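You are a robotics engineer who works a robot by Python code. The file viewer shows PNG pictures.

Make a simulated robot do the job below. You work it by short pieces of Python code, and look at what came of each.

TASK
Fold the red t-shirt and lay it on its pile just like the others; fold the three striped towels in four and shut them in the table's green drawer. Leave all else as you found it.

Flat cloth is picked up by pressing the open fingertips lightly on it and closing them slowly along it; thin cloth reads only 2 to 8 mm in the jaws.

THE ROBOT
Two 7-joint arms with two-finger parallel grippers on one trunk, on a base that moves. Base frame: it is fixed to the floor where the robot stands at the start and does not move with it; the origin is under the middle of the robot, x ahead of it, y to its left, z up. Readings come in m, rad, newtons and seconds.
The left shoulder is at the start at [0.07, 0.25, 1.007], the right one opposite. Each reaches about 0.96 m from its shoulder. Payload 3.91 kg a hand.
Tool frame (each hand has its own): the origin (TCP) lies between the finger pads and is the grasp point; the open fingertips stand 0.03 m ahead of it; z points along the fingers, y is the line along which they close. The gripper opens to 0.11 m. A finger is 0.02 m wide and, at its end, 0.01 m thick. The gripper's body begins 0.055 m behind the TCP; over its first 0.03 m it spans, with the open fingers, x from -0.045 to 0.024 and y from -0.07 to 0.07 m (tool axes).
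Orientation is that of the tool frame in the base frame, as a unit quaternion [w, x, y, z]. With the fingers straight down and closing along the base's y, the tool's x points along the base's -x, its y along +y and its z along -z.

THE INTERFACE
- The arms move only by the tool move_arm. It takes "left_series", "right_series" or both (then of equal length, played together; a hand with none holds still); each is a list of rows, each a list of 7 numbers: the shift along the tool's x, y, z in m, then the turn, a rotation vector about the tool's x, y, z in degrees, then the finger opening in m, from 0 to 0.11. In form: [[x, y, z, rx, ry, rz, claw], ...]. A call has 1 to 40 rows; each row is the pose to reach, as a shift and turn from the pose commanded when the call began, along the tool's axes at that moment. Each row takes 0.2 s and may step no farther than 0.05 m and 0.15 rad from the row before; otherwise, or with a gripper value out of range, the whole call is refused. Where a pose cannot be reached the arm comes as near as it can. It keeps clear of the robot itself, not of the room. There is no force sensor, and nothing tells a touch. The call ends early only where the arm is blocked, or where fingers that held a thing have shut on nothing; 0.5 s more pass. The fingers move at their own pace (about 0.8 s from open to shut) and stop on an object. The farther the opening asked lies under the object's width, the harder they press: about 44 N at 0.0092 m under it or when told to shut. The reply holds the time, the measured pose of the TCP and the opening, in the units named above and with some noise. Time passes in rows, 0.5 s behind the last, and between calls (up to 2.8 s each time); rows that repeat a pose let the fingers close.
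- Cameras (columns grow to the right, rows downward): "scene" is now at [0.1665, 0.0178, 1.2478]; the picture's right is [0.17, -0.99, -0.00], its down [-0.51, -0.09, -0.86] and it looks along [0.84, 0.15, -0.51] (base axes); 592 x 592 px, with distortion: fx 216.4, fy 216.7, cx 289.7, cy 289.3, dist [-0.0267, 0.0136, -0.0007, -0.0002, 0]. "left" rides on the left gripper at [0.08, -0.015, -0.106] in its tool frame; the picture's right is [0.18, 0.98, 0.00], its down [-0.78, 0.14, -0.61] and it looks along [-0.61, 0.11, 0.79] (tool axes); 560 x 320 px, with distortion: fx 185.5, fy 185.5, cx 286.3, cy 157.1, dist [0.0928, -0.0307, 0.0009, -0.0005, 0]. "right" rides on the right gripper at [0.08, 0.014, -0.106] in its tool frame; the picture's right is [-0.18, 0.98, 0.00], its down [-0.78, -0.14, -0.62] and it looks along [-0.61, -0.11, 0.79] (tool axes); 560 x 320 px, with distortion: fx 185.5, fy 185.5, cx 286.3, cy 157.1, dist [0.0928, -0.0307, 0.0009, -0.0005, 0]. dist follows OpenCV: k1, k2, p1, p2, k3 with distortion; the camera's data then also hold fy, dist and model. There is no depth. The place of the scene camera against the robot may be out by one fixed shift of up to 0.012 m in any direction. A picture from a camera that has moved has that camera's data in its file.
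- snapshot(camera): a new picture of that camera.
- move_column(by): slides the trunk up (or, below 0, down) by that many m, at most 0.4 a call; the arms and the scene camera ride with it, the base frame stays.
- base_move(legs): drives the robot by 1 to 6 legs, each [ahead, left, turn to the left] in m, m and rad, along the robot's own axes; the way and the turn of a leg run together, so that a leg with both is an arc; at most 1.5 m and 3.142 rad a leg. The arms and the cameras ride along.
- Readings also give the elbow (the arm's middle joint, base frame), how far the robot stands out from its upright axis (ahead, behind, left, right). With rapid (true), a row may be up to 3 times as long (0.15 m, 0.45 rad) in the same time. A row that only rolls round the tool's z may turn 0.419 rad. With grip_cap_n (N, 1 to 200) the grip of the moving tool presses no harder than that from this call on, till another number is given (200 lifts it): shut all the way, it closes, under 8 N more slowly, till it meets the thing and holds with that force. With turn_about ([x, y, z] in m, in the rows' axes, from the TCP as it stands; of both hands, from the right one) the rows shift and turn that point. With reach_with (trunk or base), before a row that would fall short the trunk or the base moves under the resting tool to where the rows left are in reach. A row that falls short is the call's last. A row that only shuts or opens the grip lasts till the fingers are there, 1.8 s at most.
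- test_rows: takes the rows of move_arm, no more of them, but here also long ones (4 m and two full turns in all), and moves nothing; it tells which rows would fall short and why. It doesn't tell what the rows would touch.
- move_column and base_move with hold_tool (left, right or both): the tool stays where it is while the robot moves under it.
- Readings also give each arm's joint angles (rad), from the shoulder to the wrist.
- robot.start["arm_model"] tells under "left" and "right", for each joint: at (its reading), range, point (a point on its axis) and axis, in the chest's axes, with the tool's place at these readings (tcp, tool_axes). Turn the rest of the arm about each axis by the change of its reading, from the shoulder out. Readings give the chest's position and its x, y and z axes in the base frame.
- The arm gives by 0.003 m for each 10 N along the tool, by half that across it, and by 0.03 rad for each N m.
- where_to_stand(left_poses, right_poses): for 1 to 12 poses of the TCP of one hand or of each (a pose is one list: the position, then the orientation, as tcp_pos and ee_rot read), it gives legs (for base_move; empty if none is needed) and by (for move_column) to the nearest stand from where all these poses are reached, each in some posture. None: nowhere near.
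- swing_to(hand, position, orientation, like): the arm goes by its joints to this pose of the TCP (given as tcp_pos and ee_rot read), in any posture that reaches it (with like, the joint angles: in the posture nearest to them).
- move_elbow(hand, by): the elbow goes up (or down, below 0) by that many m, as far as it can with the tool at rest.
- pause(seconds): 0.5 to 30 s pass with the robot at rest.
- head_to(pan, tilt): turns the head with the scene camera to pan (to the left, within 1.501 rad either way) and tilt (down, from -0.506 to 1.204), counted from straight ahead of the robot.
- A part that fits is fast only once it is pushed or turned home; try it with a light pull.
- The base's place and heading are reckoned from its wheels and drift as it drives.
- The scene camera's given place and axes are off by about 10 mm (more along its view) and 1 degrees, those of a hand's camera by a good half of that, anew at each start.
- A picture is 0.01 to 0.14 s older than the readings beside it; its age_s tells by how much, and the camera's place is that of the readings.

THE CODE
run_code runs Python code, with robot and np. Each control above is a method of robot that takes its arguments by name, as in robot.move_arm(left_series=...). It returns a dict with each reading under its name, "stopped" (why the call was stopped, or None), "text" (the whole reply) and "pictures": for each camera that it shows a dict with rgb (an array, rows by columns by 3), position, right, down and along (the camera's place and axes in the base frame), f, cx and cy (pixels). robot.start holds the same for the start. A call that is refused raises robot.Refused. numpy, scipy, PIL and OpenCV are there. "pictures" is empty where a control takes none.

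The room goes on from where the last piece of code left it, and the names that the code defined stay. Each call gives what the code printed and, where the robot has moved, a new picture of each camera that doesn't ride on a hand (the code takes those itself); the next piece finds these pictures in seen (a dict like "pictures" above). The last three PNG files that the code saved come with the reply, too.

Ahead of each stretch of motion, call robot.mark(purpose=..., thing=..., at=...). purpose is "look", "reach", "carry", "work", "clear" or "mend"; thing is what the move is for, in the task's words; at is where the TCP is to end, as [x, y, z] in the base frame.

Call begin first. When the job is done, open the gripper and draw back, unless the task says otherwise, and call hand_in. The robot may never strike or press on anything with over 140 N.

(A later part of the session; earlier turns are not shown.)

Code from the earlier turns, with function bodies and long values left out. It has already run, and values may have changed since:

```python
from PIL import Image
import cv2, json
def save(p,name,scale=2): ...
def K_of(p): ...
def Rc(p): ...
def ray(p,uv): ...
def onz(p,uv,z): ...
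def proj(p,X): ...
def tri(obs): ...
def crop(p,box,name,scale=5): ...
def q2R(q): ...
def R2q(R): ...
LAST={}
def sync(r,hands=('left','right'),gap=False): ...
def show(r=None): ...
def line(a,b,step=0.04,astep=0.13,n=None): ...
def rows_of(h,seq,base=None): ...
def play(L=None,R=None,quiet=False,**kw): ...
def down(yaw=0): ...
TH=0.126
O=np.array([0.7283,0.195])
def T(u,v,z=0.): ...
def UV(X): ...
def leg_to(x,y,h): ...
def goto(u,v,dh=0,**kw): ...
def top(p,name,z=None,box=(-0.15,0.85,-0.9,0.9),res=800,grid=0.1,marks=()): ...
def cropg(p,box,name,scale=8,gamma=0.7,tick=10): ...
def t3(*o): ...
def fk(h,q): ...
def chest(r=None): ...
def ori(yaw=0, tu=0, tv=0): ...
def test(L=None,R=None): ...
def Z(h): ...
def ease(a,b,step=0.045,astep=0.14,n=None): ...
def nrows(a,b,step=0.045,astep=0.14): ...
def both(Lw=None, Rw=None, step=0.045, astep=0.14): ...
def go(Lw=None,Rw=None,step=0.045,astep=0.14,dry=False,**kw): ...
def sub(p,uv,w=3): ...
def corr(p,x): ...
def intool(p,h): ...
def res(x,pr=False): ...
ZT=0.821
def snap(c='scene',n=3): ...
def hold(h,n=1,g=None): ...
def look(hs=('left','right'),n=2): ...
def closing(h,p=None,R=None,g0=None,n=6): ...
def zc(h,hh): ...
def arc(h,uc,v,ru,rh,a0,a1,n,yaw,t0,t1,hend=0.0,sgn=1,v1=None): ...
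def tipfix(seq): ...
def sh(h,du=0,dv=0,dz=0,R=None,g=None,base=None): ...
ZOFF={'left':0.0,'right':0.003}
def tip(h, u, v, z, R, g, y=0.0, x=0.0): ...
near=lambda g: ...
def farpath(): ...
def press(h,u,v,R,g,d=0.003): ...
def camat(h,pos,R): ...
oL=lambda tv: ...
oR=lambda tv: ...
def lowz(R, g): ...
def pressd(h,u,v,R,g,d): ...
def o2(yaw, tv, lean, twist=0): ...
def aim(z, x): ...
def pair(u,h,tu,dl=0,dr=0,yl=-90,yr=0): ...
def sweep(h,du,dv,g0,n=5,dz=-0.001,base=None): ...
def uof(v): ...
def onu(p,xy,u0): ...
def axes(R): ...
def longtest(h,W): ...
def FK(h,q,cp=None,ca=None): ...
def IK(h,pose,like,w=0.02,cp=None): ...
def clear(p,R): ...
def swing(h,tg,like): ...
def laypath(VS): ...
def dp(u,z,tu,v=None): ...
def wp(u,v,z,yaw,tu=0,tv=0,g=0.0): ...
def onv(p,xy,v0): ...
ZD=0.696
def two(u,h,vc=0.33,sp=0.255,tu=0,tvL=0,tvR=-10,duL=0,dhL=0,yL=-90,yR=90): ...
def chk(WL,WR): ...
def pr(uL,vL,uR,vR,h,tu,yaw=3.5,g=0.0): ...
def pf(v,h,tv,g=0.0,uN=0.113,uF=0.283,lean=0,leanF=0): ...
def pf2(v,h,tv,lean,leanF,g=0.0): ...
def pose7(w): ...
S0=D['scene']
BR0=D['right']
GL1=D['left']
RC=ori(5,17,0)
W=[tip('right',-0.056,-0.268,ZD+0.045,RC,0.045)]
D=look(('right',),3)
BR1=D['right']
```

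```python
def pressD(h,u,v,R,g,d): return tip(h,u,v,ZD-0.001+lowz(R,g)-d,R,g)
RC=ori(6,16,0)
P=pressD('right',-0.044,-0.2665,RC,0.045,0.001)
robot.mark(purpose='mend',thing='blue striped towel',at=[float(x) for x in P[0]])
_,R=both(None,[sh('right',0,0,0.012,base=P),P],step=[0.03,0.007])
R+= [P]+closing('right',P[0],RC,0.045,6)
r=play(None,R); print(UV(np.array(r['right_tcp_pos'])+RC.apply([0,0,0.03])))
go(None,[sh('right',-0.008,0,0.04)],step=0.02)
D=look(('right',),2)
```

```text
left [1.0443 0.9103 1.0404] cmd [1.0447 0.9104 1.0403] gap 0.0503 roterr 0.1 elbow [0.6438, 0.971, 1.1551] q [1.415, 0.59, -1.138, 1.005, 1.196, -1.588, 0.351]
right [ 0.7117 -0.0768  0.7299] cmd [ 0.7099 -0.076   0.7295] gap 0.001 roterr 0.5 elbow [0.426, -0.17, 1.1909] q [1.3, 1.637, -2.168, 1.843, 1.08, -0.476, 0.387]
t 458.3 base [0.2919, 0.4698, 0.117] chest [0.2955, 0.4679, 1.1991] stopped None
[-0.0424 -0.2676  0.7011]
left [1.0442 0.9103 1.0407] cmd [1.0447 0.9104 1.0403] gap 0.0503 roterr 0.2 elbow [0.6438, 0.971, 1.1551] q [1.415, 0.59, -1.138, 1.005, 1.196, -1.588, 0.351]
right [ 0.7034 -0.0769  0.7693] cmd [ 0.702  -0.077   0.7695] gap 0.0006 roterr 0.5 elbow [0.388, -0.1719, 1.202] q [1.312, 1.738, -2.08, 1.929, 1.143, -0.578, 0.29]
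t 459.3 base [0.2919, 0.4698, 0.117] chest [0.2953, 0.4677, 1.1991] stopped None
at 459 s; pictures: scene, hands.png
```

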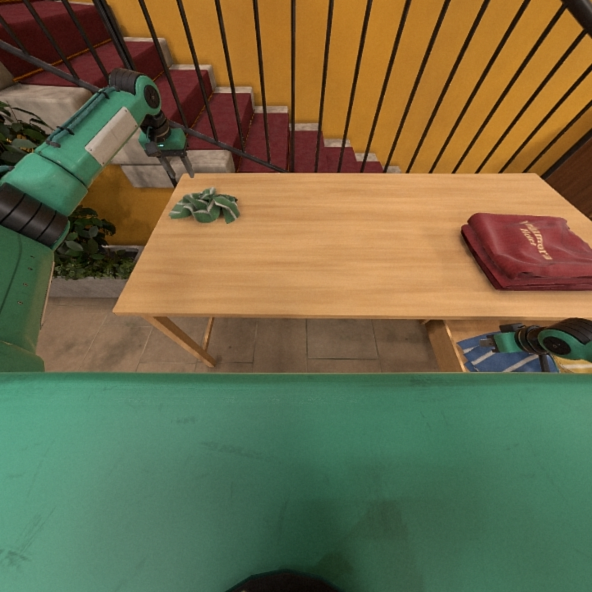

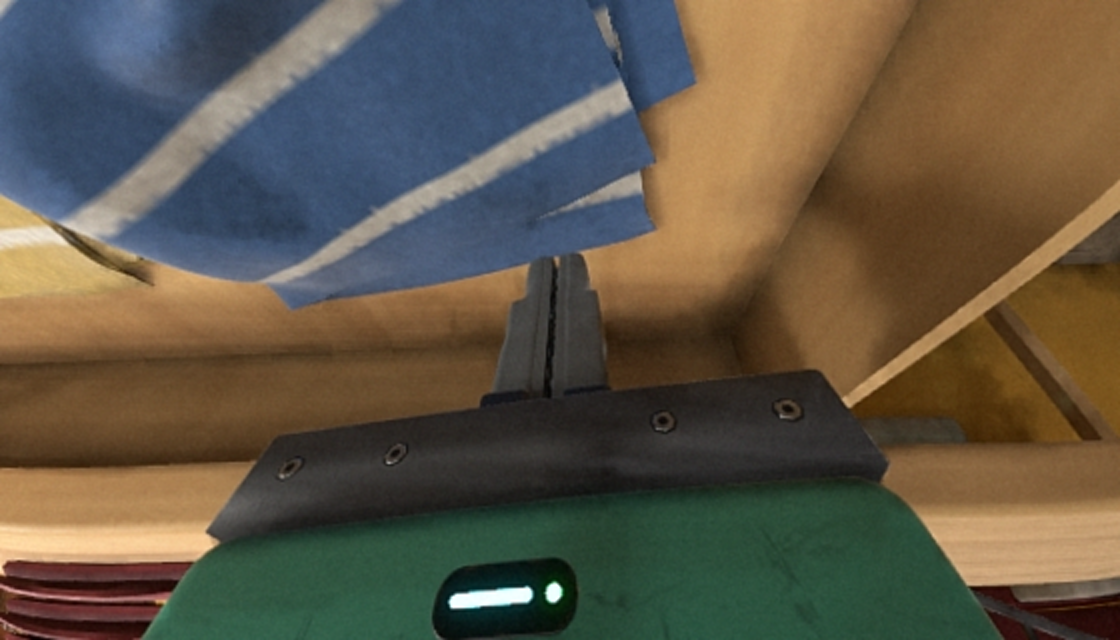

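```python
BR2=D['right']
G=lambda p:dict(p,rgb=(255*(p['rgb']/255.)**0.7).astype(np.uint8))
top(G(BR2),'t1.png',z=ZD+0.003,box=(-0.16,0.04,-0.38,-0.18),res=4500,grid=0.02);
cropg(BR0,(330,50,385,130),'t2.png',scale=12)
cropg(BR1,(290,30,350,130),'t3.png',scale=10)
```

```text
at 459 s; pictures: t1.png, t2.png, t3.png
```

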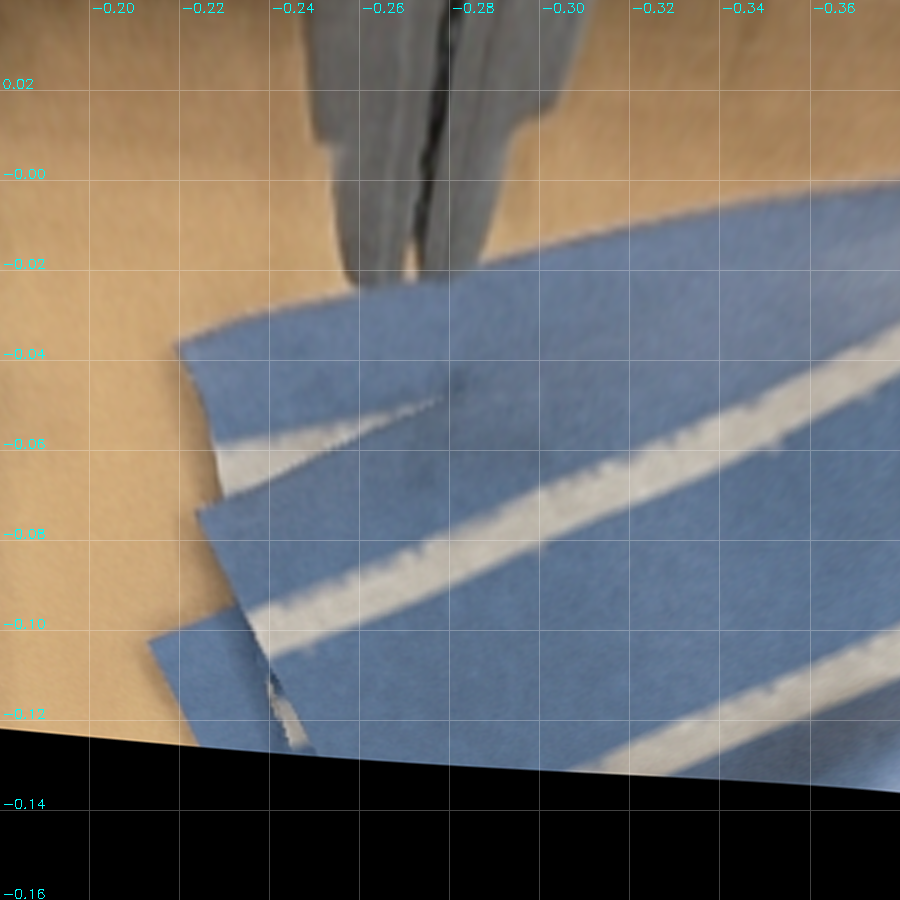

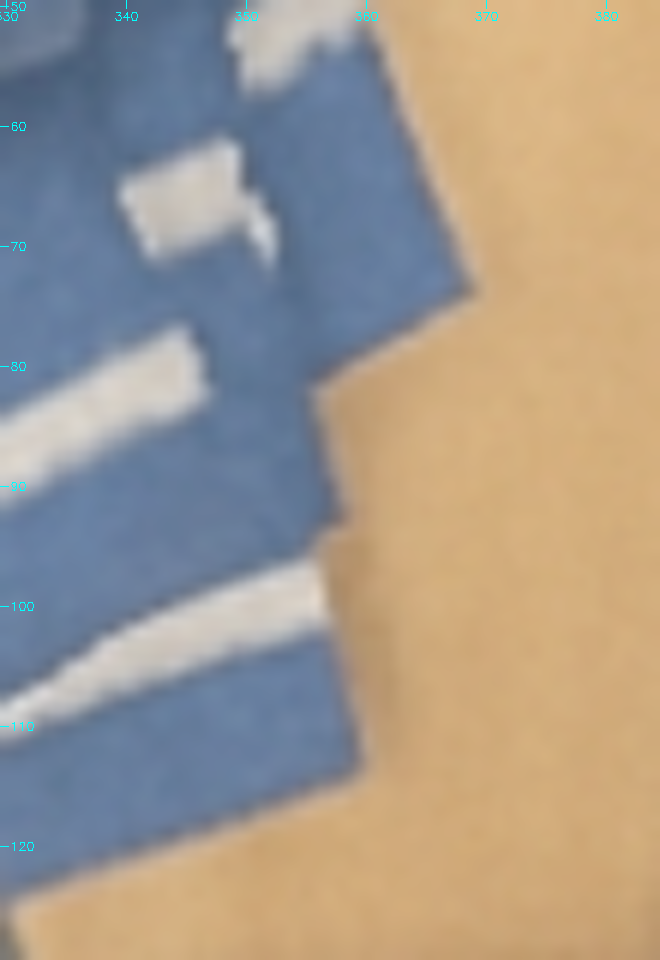

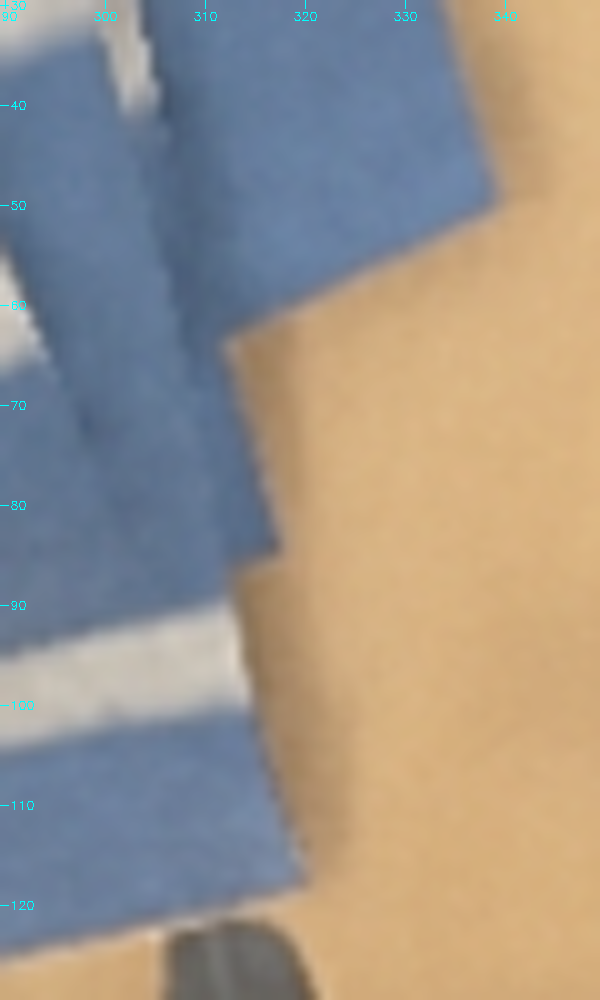

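```python
t3((BR0,(369.3,74)),(BR1,(339.7,50)))
t3((BR0,(360.3,114)),(BR1,(320.5,118)))
t3((BR0,(358.5,93.3)),(BR1,(317.8,84.8)))
top(G(BR2),'t1.png',z=ZD+0.006,box=(-0.16,0.04,-0.50,-0.18),res=3500,grid=0.02);
```

```text
[-0.095  -0.2161  0.6888] [array([0.8, 0.4]), array([-1.5, -1.2])]
[-0.0277 -0.2272  0.6927] [array([0.9, 0.2]), array([-1.3, -0.6])]
[-0.0665 -0.2317  0.6892] [array([0.7, 0.3]), array([-1.2, -0.9])]
at 459 s; pictures: t1.png
```

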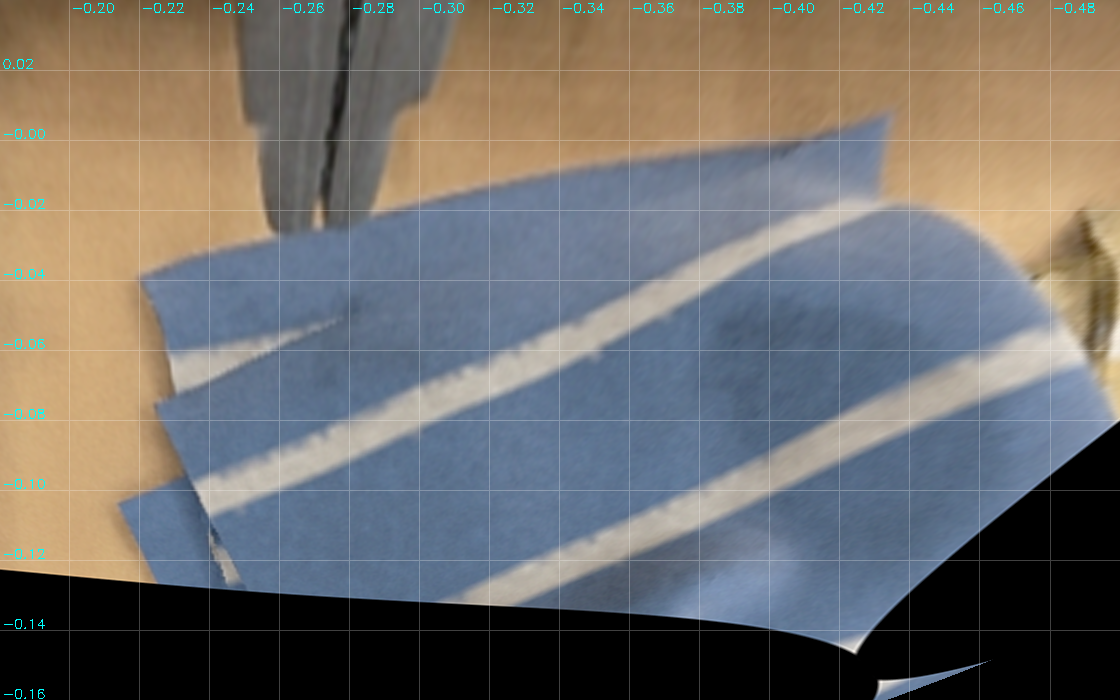

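```python
RC=ori(9,17,0); g=0.042
P=pressD('right',-0.039,-0.2535,RC,g,0.005)
robot.mark(purpose='mend',thing='blue striped towel',at=[float(x) for x in P[0]])
_,R=both(None,[sh('right',-0.003,0,0.022,base=P),sh('right',0,0,0.012,base=P),P],step=[0.008,0.005,0.006])
r=play(None,R); print(np.array(r['right_tcp_pos'])-P[0])
D=look(('right',),2)
```

```text
left [1.0439 0.9109 1.0403] cmd [1.0447 0.9104 1.0403] gap 0.0503 roterr 0.1 elbow [0.6438, 0.971, 1.1551] q [1.415, 0.59, -1.138, 1.005, 1.196, -1.587, 0.351]
right [ 0.7147 -0.0624  0.7296] cmd [ 0.7128 -0.0625  0.726 ] gap 0.0413 roterr 0.2 elbow [0.4329, -0.17, 1.1899] q [1.264, 1.62, -2.138, 1.861, 1.028, -0.469, 0.407]
t 461.5 base [0.2919, 0.4698, 0.117] chest [0.2947, 0.4687, 1.1992] stopped None
[0.0019 0.0001 0.0036]
at 461 s; pictures: scene, hands.png
```

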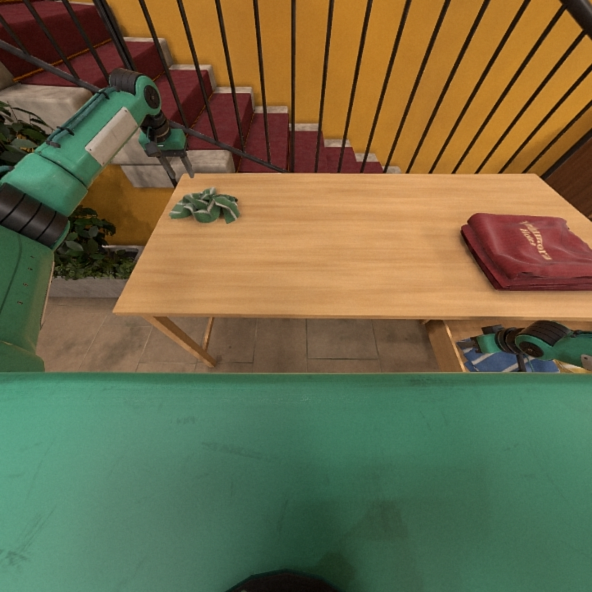

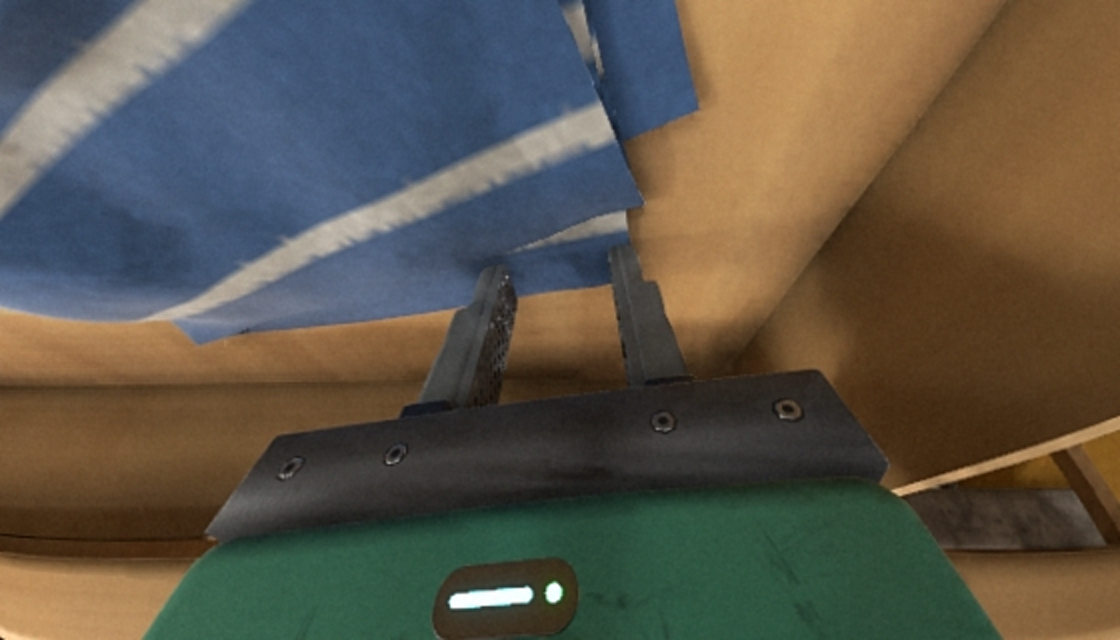

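```python
a=np.radians(9)
R=sweep('right',np.sin(a)*g/2*0.6,-np.cos(a)*g/2*0.6,g,n=7,dz=0.0005)
r=play(None,R)
D=look(('right',),2)
```

```text
left [1.0442 0.9109 1.0402] cmd [1.0447 0.9104 1.0403] gap 0.0503 roterr 0.1 elbow [0.6438, 0.971, 1.1551] q [1.415, 0.59, -1.138, 1.005, 1.196, -1.588, 0.351]
right [ 0.7177 -0.0729  0.7286] cmd [ 0.7163 -0.0746  0.7265] gap 0.0 roterr 0.2 elbow [0.4321, -0.1701, 1.19] q [1.257, 1.621, -2.131, 1.833, 1.077, -0.452, 0.346]
t 463.2 base [0.2919, 0.4698, 0.117] chest [0.295, 0.4688, 1.1989] stopped None
at 463 s; pictures: scene, hands.png
```

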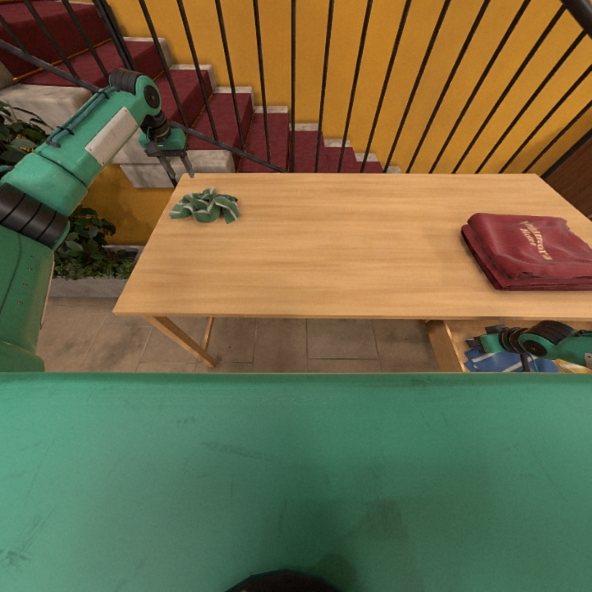

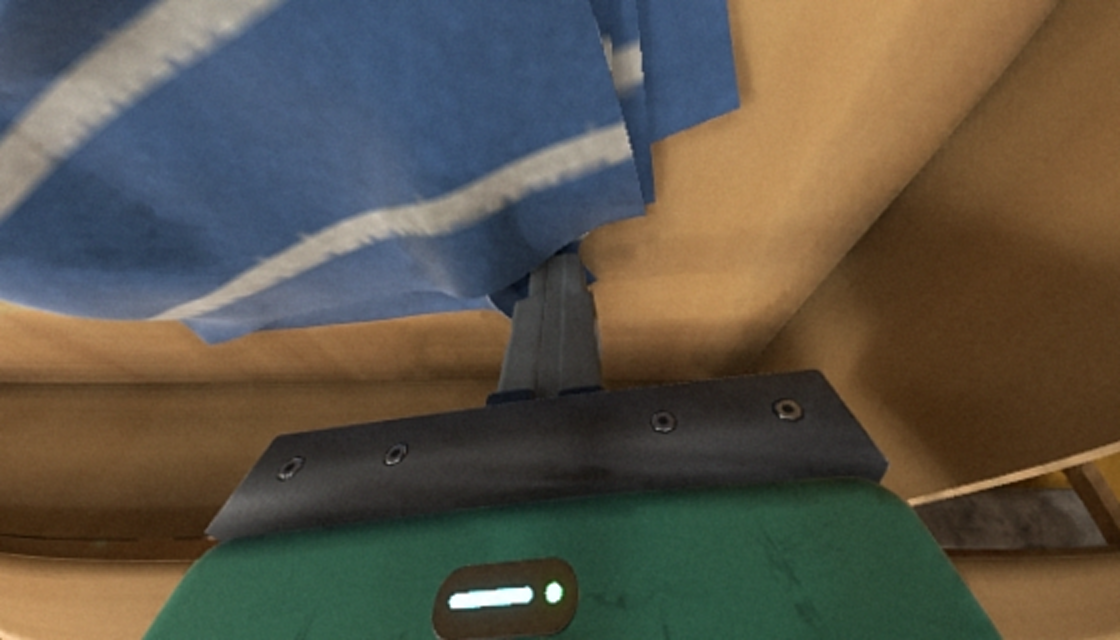

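```python
robot.mark(purpose='mend',thing='blue striped towel',at=[float(x) for x in sh('right',-0.004,-0.012,0.04)[0]])
go(None,[sh('right',0,0,0.022),sh('right',-0.004,-0.012,0.04,g=0.05)],step=[0.011,0.006])
D=look(('right',),3); BR3=D['right']
top(G(BR3),'t1.png',z=ZD+0.003,box=(-0.14,0.04,-0.38,-0.18),res=4500,grid=0.02);
cropg(BR3,(200,50,380,170),'t2.png',scale=6)
```

```text
left [1.0446 0.91   1.0405] cmd [1.0447 0.9104 1.0403] gap 0.0503 roterr 0.1 elbow [0.6438, 0.971, 1.1551] q [1.415, 0.59, -1.138, 1.005, 1.196, -1.588, 0.351]
right [ 0.7151 -0.0873  0.7654] cmd [ 0.7138 -0.087   0.7665] gap 0.0502 roterr 0.2 elbow [0.3978, -0.1718, 1.2021] q [1.272, 1.716, -2.044, 1.878, 1.21, -0.543, 0.178]
t 464.9 base [0.2919, 0.4699, 0.117] chest [0.2954, 0.4679, 1.1991] stopped None
at 465 s; pictures: scene, hands.png, t1.png, t2.png
```

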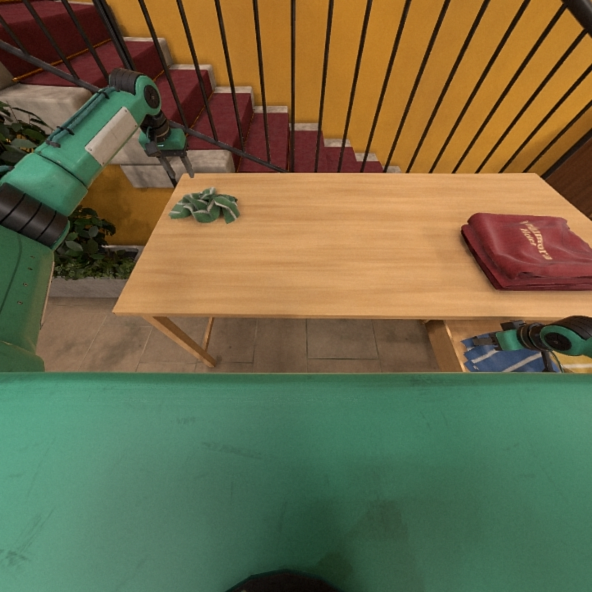

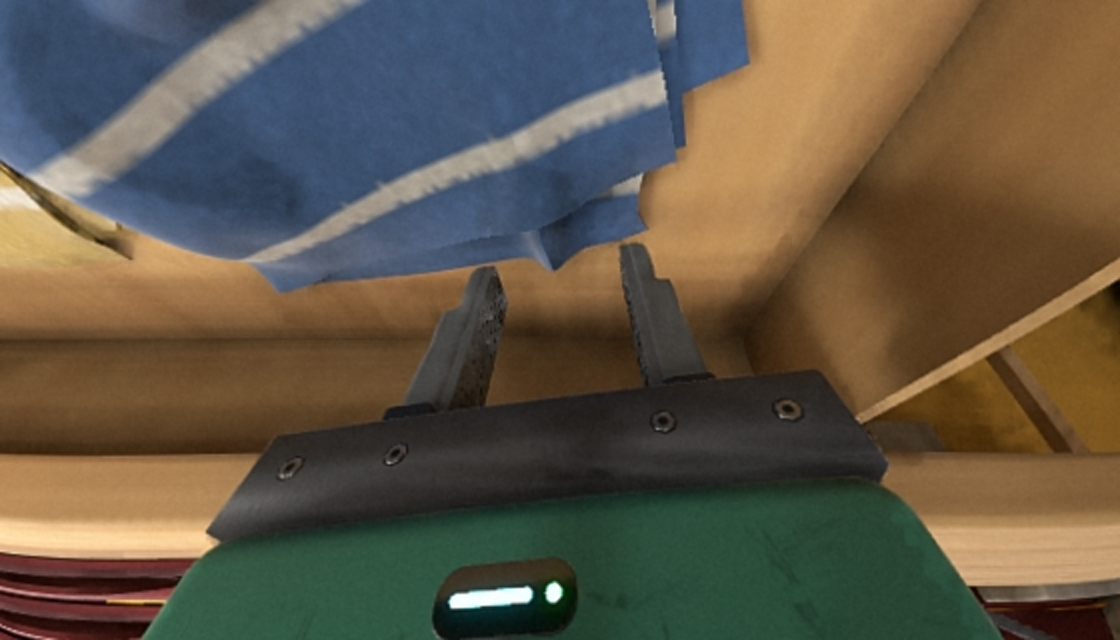

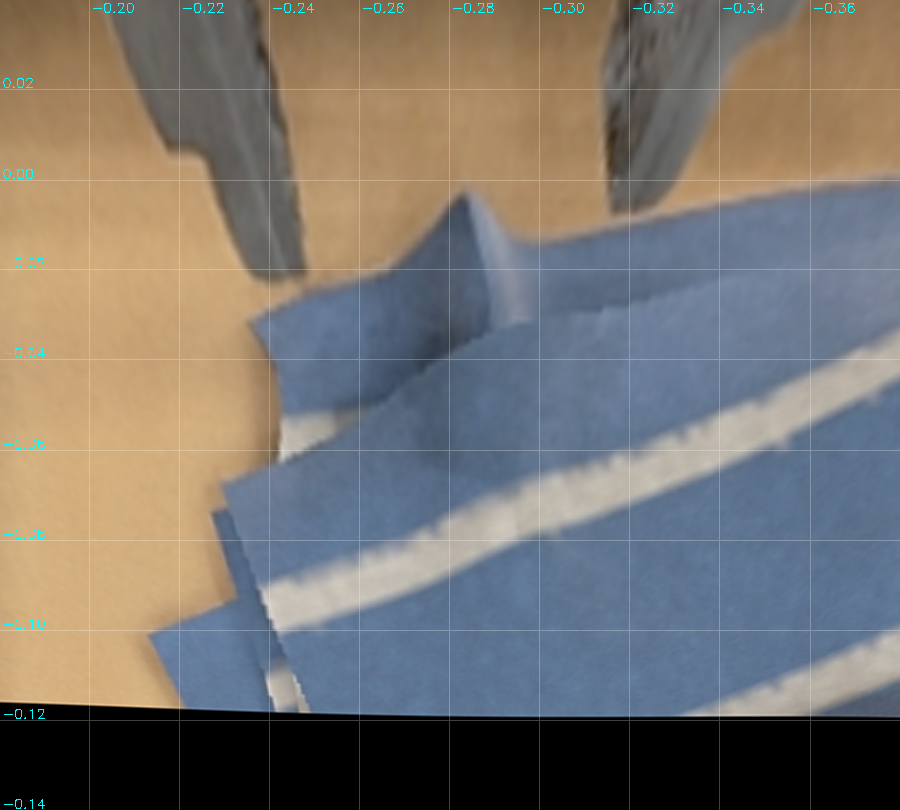

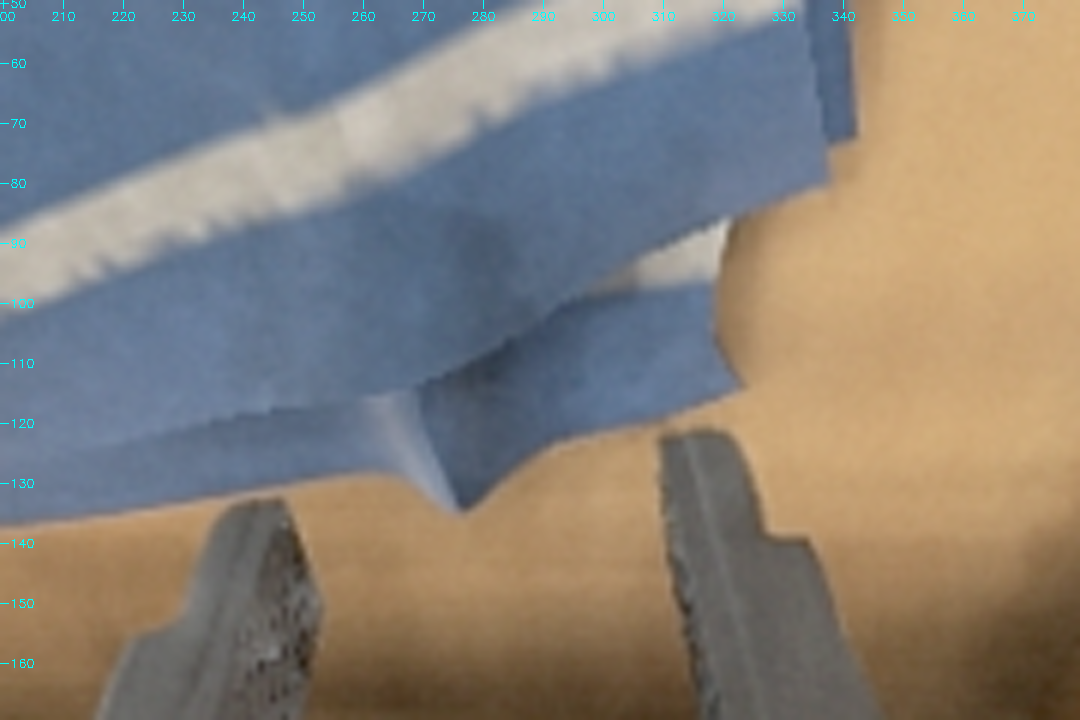

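```python
RC=ori(6,23,0); g=0.036
P=pressD('right',-0.0255,-0.2825,RC,g,0.0005)
robot.mark(purpose='mend',thing='blue striped towel',at=[float(x) for x in P[0]])
W=[sh('right',-0.006,0,0.022,base=P),P]
go(None,W,dry=True)
_,R=both(None,W,step=[0.012,0.008])
R+=closing('right',P[0],RC,g,5)
r=play(None,R); print(np.array(r['right_tcp_pos'])-P[0])
D=look(('right',),2)
```

```text
every row is in reach
left [1.0446 0.9099 1.0405] cmd [1.0447 0.9104 1.0403] gap 0.0503 roterr 0.1 elbow [0.6438, 0.971, 1.1551] q [1.415, 0.59, -1.138, 1.005, 1.196, -1.588, 0.351]
right [ 0.728  -0.0903  0.7289] cmd [ 0.7269 -0.0899  0.7301] gap 0.0023 roterr 0.1 elbow [0.427, -0.1702, 1.1921] q [1.241, 1.635, -2.136, 1.796, 1.009, -0.323, 0.442]
t 468.4 base [0.2919, 0.4698, 0.117] chest [0.2954, 0.468, 1.1991] stopped None
[ 0.0011 -0.0004 -0.0012]
at 468 s; pictures: scene, hands.png
```

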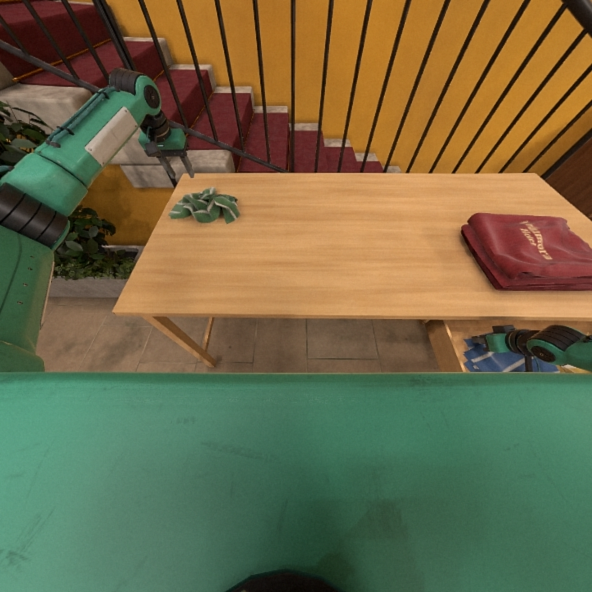

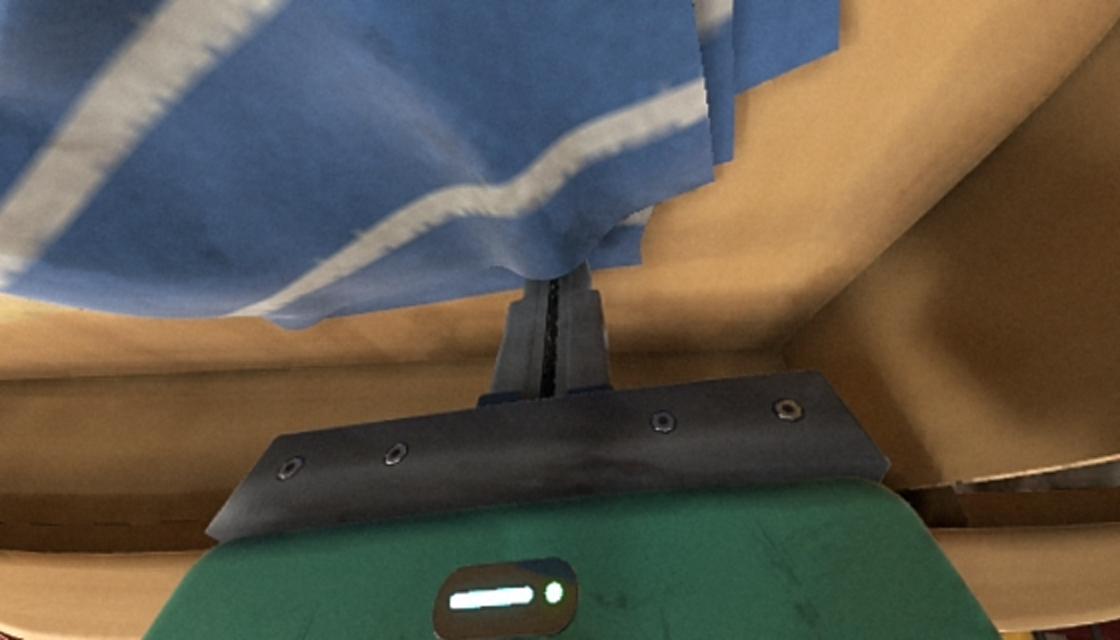

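```python
WR=[tip('right',-0.05,-0.28,ZD+0.06,ori(6,23,0),0.0),tip('right',-0.085,-0.27,ZD+0.20,ori(4,22,0),0.0),tip('right',-0.10,-0.25,ZD+0.40,ori(0,25,0),0.0)]
go(None,WR,dry=True)
cp=np.array(LAST['chest position'])+[0,0,0.19]
for h,w in (('right',tip('right',0.07,0.13,1.34,ori(0,35,0),0.0)),('right',tip('right',0.07,0.13,1.34,ori(-40,35,0),0.0)),('right',tip('right',0.07,0.13,1.34,ori(60,35,0),0.0)),('left',tip('left',0.07,0.40,1.05,ori(-90,0,-60),0.05)),('left',tip('left',0.07,0.20,1.03,ori(-90,0,-75),0.05))):
    q,e=IK(h,w,np.array(LAST[h+'_joint angles']),cp=cp); print(h,q.round(2),round(e,3),UV(FK(h,q,cp)[2][3]).round(2))
robot.mark(purpose='mend',thing='blue striped towel',at=[float(x) for x in WR[-1][0]])
go(None,WR,step=[0.02,0.03,0.04])
D=look(('right',),2)
```

```text
every row is in reach
right [ 2.18  0.93 -1.74  2.42  1.44 -1.46  1.49] 0.001 [-0.12 -0.23  1.53]
right [ 2.15  0.93 -1.71  2.42  1.44 -1.47  2.19] 0.001 [-0.12 -0.24  1.53]
right [ 2.21  0.93 -1.77  2.42  1.45 -1.44  0.45] 0.0 [-0.12 -0.23  1.54]
left [ 0.48  0.83 -0.83  1.97  1.7  -0.91 -0.98] 0.001 [-0.18  0.86  1.15]
left [ 0.44  0.37 -0.93  1.75  1.57 -0.74 -1.04] 0.001 [-0.15  0.71  1.05]
left [1.0446 0.9099 1.0406] cmd [1.0447 0.9104 1.0403] gap 0.0503 roterr 0.1 elbow [0.6449, 0.9709, 1.1539] q [1.417, 0.586, -1.138, 1.0, 1.196, -1.588, 0.349]
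right [ 0.6498 -0.0676  1.1254] cmd [ 0.6479 -0.0672  1.1262] gap 0.0023 roterr 0.1 elbow [0.2011, -0.1192, 1.2561] q [1.361, 2.248, -1.161, 2.257, 1.81, -1.237, 0.045]
t 472.0 base [0.2919, 0.4698, 0.117] chest [0.2948, 0.4679, 1.1985] stopped None
at 473 s; pictures: scene, hands.png
```

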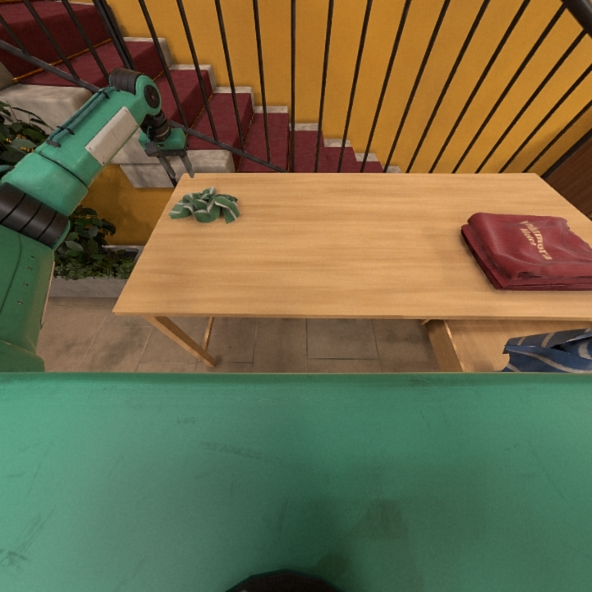

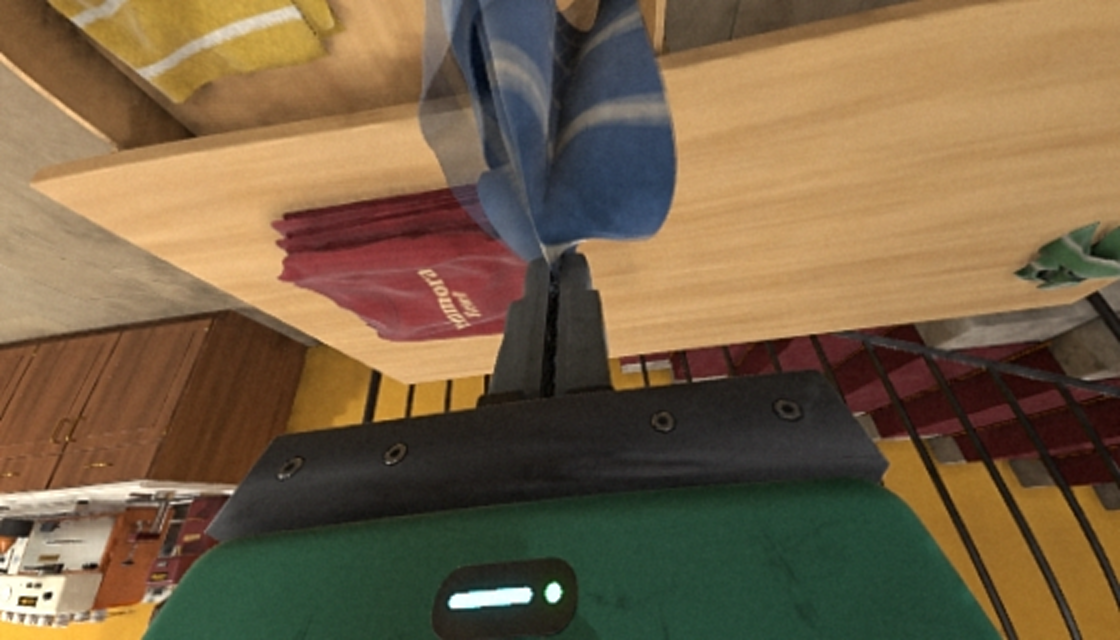

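```python
robot.mark(purpose='mend',thing='blue striped towel',at=[float(x) for x in T(0.16,0.13,1.37)])
r=robot.move_column(by=0.19); sync(r); show()
WR=[tip('right',-0.06,-0.16,1.345,ori(0,25,0),0.0),tip('right',0.07,-0.02,1.35,ori(0,22,0),0.0),tip('right',0.16,0.13,1.345,ori(0,20,0),0.0)]
WL=[tip('left',0.33,0.60,1.16,ori(-30,8,-20),0.05),tip('left',0.24,0.52,1.11,ori(-60,4,-42),0.05),tip('left',0.16,0.42,1.07,ori(-90,0,-62),0.05)]
chk(WL,WR); go(WL,WR,dry=True)
```

```text
left [1.0444 0.9104 1.2297] cmd [1.0444 0.9104 1.2297] gap 0.0503 roterr 0.0 elbow [0.6438, 0.9719, 1.345] q [1.417, 0.59, -1.145, 1.004, 1.199, -1.583, 0.351]
right [ 0.6497 -0.0668  1.3152] cmd [ 0.6497 -0.0668  1.3152] gap 0.0023 roterr 0.0 elbow [0.2011, -0.1189, 1.4448] q [1.367, 2.25, -1.168, 2.26, 1.806, -1.237, 0.045]
t 475.8 base [0.2919, 0.4698, 0.117] chest [0.2953, 0.468, 1.3892] stopped None
l [ 1.22  0.72 -1.03  1.31  1.47 -1.5  -0.02] 0.0 [-0.03  0.83  1.29]
l [ 0.91  0.81 -0.88  1.57  1.71 -1.27 -0.51] 0.0 [-0.09  0.85  1.22]
l [ 0.6   0.73 -0.76  1.72  1.83 -1.06 -1.11] 0.0 [-0.14  0.83  1.14]
r [ 1.3   2.02 -0.84  2.35  1.84 -1.43  0.41] 0.0 [-0.48 -0.29  1.44]
r [ 0.    2.4   0.13  2.24  2.07 -0.86  0.7 ] 0.0 [-0.31 -0.19  1.69]
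r [-0.55  2.55  0.75  2.    1.97 -1.02  1.05] 0.0 [-0.14 -0.14  1.67]
every row is in reach
at 476 s; pictures: scene
```

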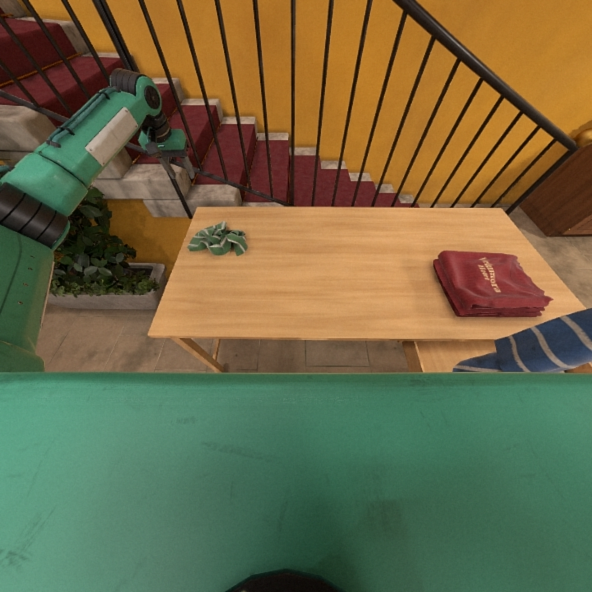

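```python
def chk2(WL,WR,step=0.03,every=4,w=0.02):
    L,R=both(WL,WR,step)
    for h,S in (('left',L),('right',R)):
        if not S: continue
        q=np.array(LAST[h+'_joint angles'])
        for i,w_ in enumerate(S):
            q,e=IK(h,w_,q)
            if i%every==every-1 or i==len(S)-1: print(h[0],i,q.round(2),round(e,3),UV(FK(h,q)[2][3]).round(2))
WR=[tip('right',-0.03,-0.25,1.325,ori(0,14,0),0.0),tip('right',0.07,-0.17,1.345,ori(0,14,0),0.0),tip('right',0.15,-0.04,1.345,ori(0,18,0),0.0),tip('right',0.17,0.13,1.345,ori(0,20,0),0.0)]
chk2(None,WR,every=2)
```

```text
r 1 [ 1.25  2.02 -0.97  2.12  1.8  -1.46  0.16] 0.0 [-0.48 -0.29  1.45]
r 3 [ 1.21  1.82 -0.84  2.04  1.76 -1.63  0.27] 0.0 [-0.41 -0.32  1.43]
r 5 [ 1.22  1.64 -0.77  2.02  1.7  -1.74  0.4 ] 0.0 [-0.34 -0.32  1.41]
r 7 [ 1.27  1.46 -0.75  1.97  1.62 -1.84  0.49] 0.0 [-0.27 -0.32  1.39]
r 9 [ 1.3   1.33 -0.77  1.99  1.57 -1.87  0.6 ] 0.0 [-0.22 -0.31  1.37]
r 11 [ 1.33  1.2  -0.79  1.99  1.51 -1.89  0.7 ] 0.0 [-0.18 -0.29  1.37]
r 13 [ 1.36  1.08 -0.83  1.97  1.45 -1.91  0.77] 0.0 [-0.13 -0.27  1.36]
r 15 [ 1.39  0.95 -0.87  1.99  1.42 -1.94  0.9 ] 0.0 [-0.09 -0.24  1.36]
r 17 [ 1.43  0.82 -0.91  1.99  1.38 -1.96  1.02] 0.0 [-0.05 -0.21  1.36]
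r 19 [ 1.45  0.69 -0.95  1.97  1.34 -1.97  1.12] 0.0 [-0.01 -0.17  1.36]
at 476 s; pictures: none, as the robot has not moved
```

```python
WR=[tip('right',-0.03,-0.25,1.325,ori(0,18,0),0.0),tip('right',0.07,-0.17,1.345,ori(0,20,0),0.0),tip('right',0.15,-0.04,1.345,ori(0,26,0),0.0),tip('right',0.18,0.13,1.345,ori(0,28,0),0.0)]
WL=[tip('left',0.36,0.63,1.17,ori(-20,9,-14),0.05),tip('left',0.30,0.57,1.14,ori(-42,6,-30),0.05),tip('left',0.24,0.50,1.10,ori(-66,3,-46),0.05),tip('left',0.18,0.42,1.07,ori(-90,0,-62),0.05)]
go(WL,WR,dry=True)
go(WL,WR,step=[0.035,0.035,0.035,0.025])
D=look(('left','right','scene'),1)
cropg(D['scene'],(230,150,480,380),'t1.png',scale=4)
```

```text
every row is in reach
left [0.8503 0.6615 1.0846] cmd [0.8508 0.6606 1.0841] gap 0.0503 roterr 0.2 elbow [0.4982, 0.998, 1.1479] q [0.642, 0.714, -0.787, 1.665, 1.854, -1.073, -1.129]
right [0.8743 0.3453 1.3751] cmd [0.8766 0.3448 1.3745] gap 0.0023 roterr 0.4 elbow [0.718, -0.0018, 1.4019] q [1.583, 0.78, -1.136, 2.059, 1.306, -1.792, 1.164]
t 483.8 base [0.2919, 0.4699, 0.117] chest [0.2962, 0.4685, 1.389] stopped None
at 485 s; pictures: scene, hands.png, t1.png
```

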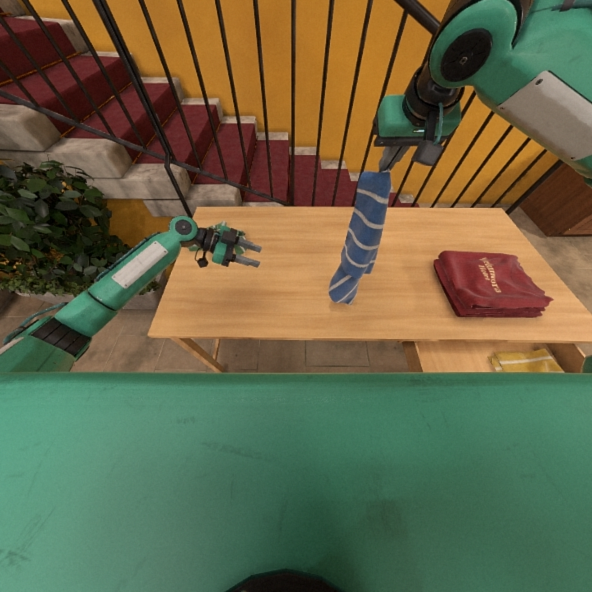

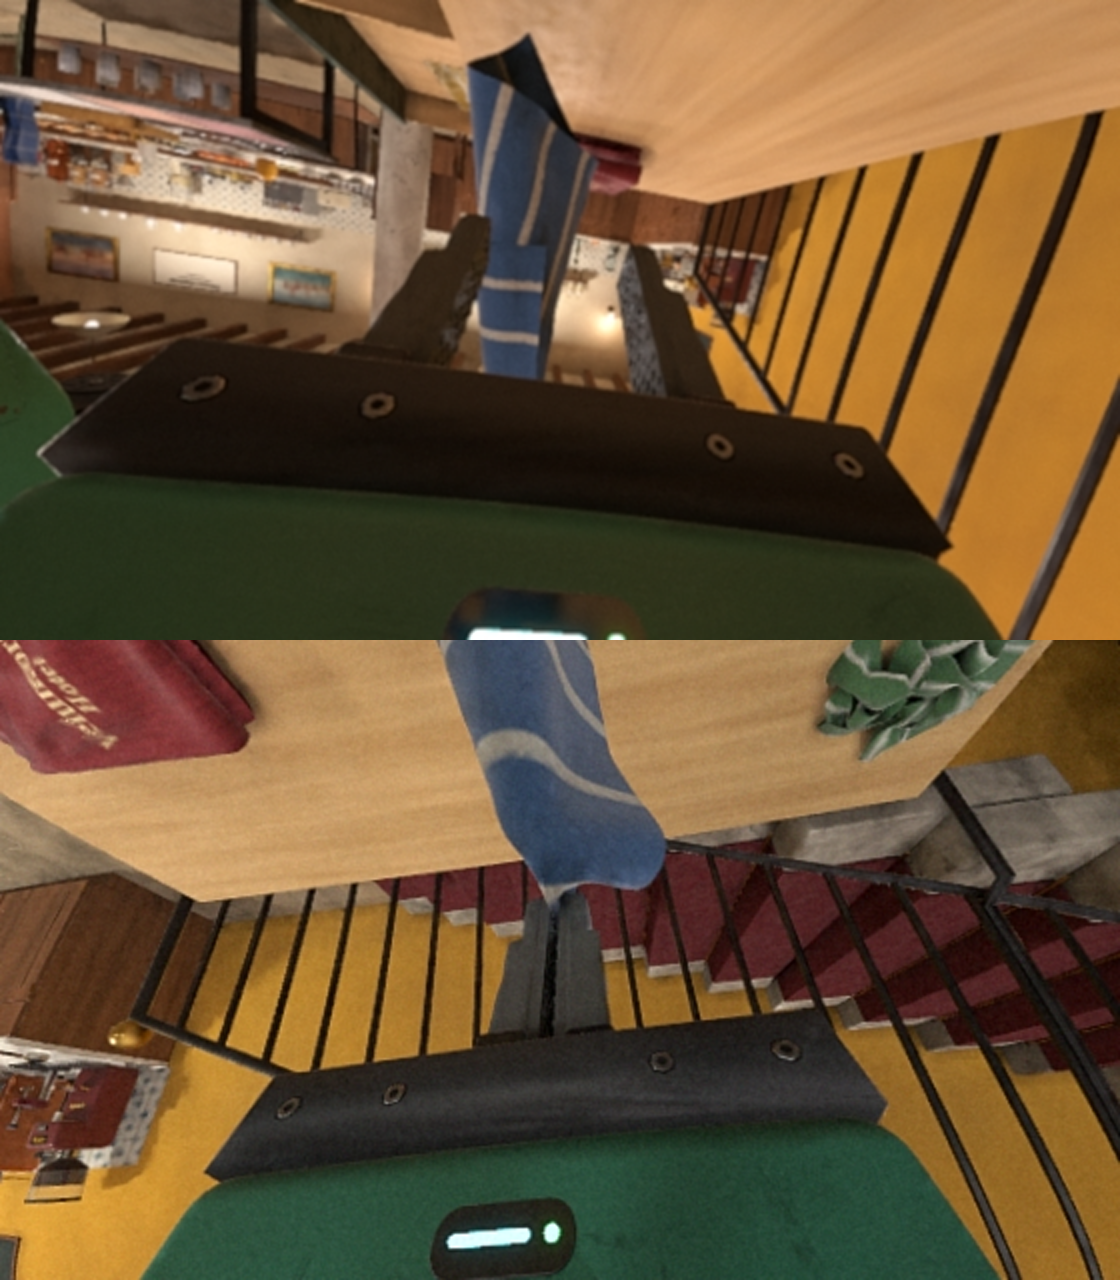

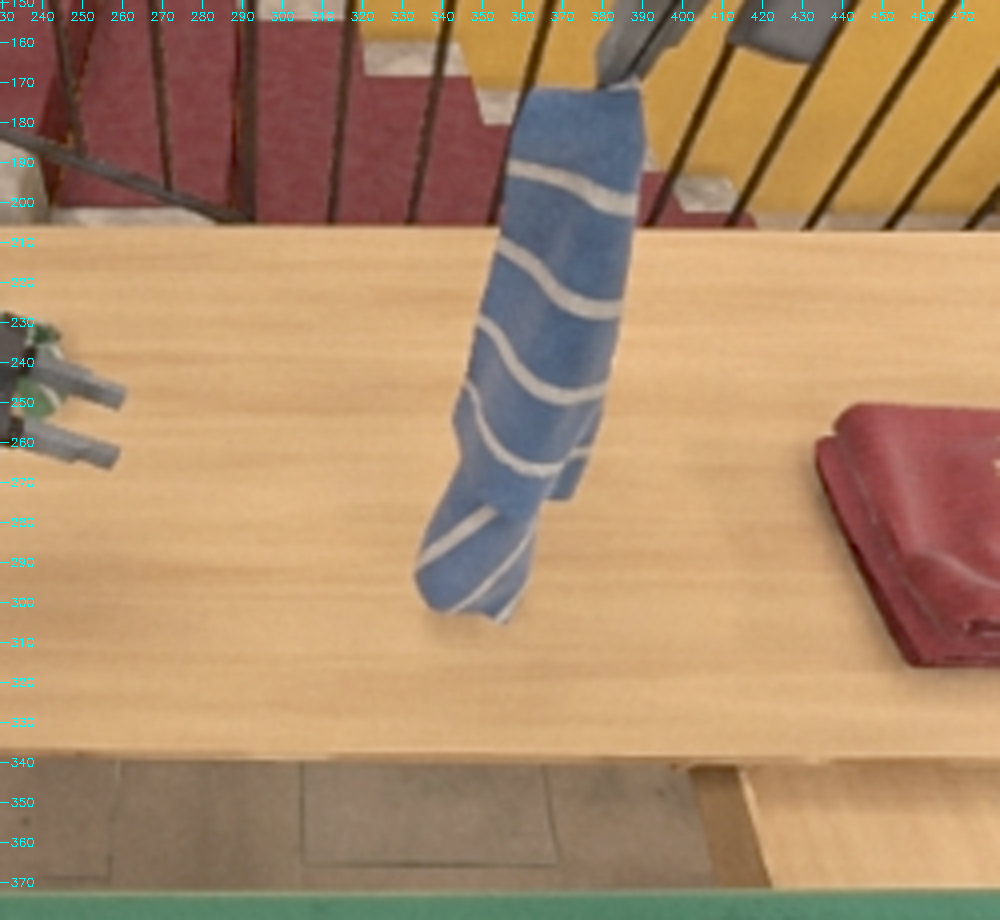

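```python
D=look(('left','scene'),3); HL0=D['left']; HS0=D['scene']
cropg(HL0,(210,5,330,200),'t1.png',scale=6,gamma=0.55)
cropg(HS0,(310,160,410,320),'t2.png',scale=7,gamma=0.7)
```

```text
at 488 s; pictures: hands.png, t1.png, t2.png
```

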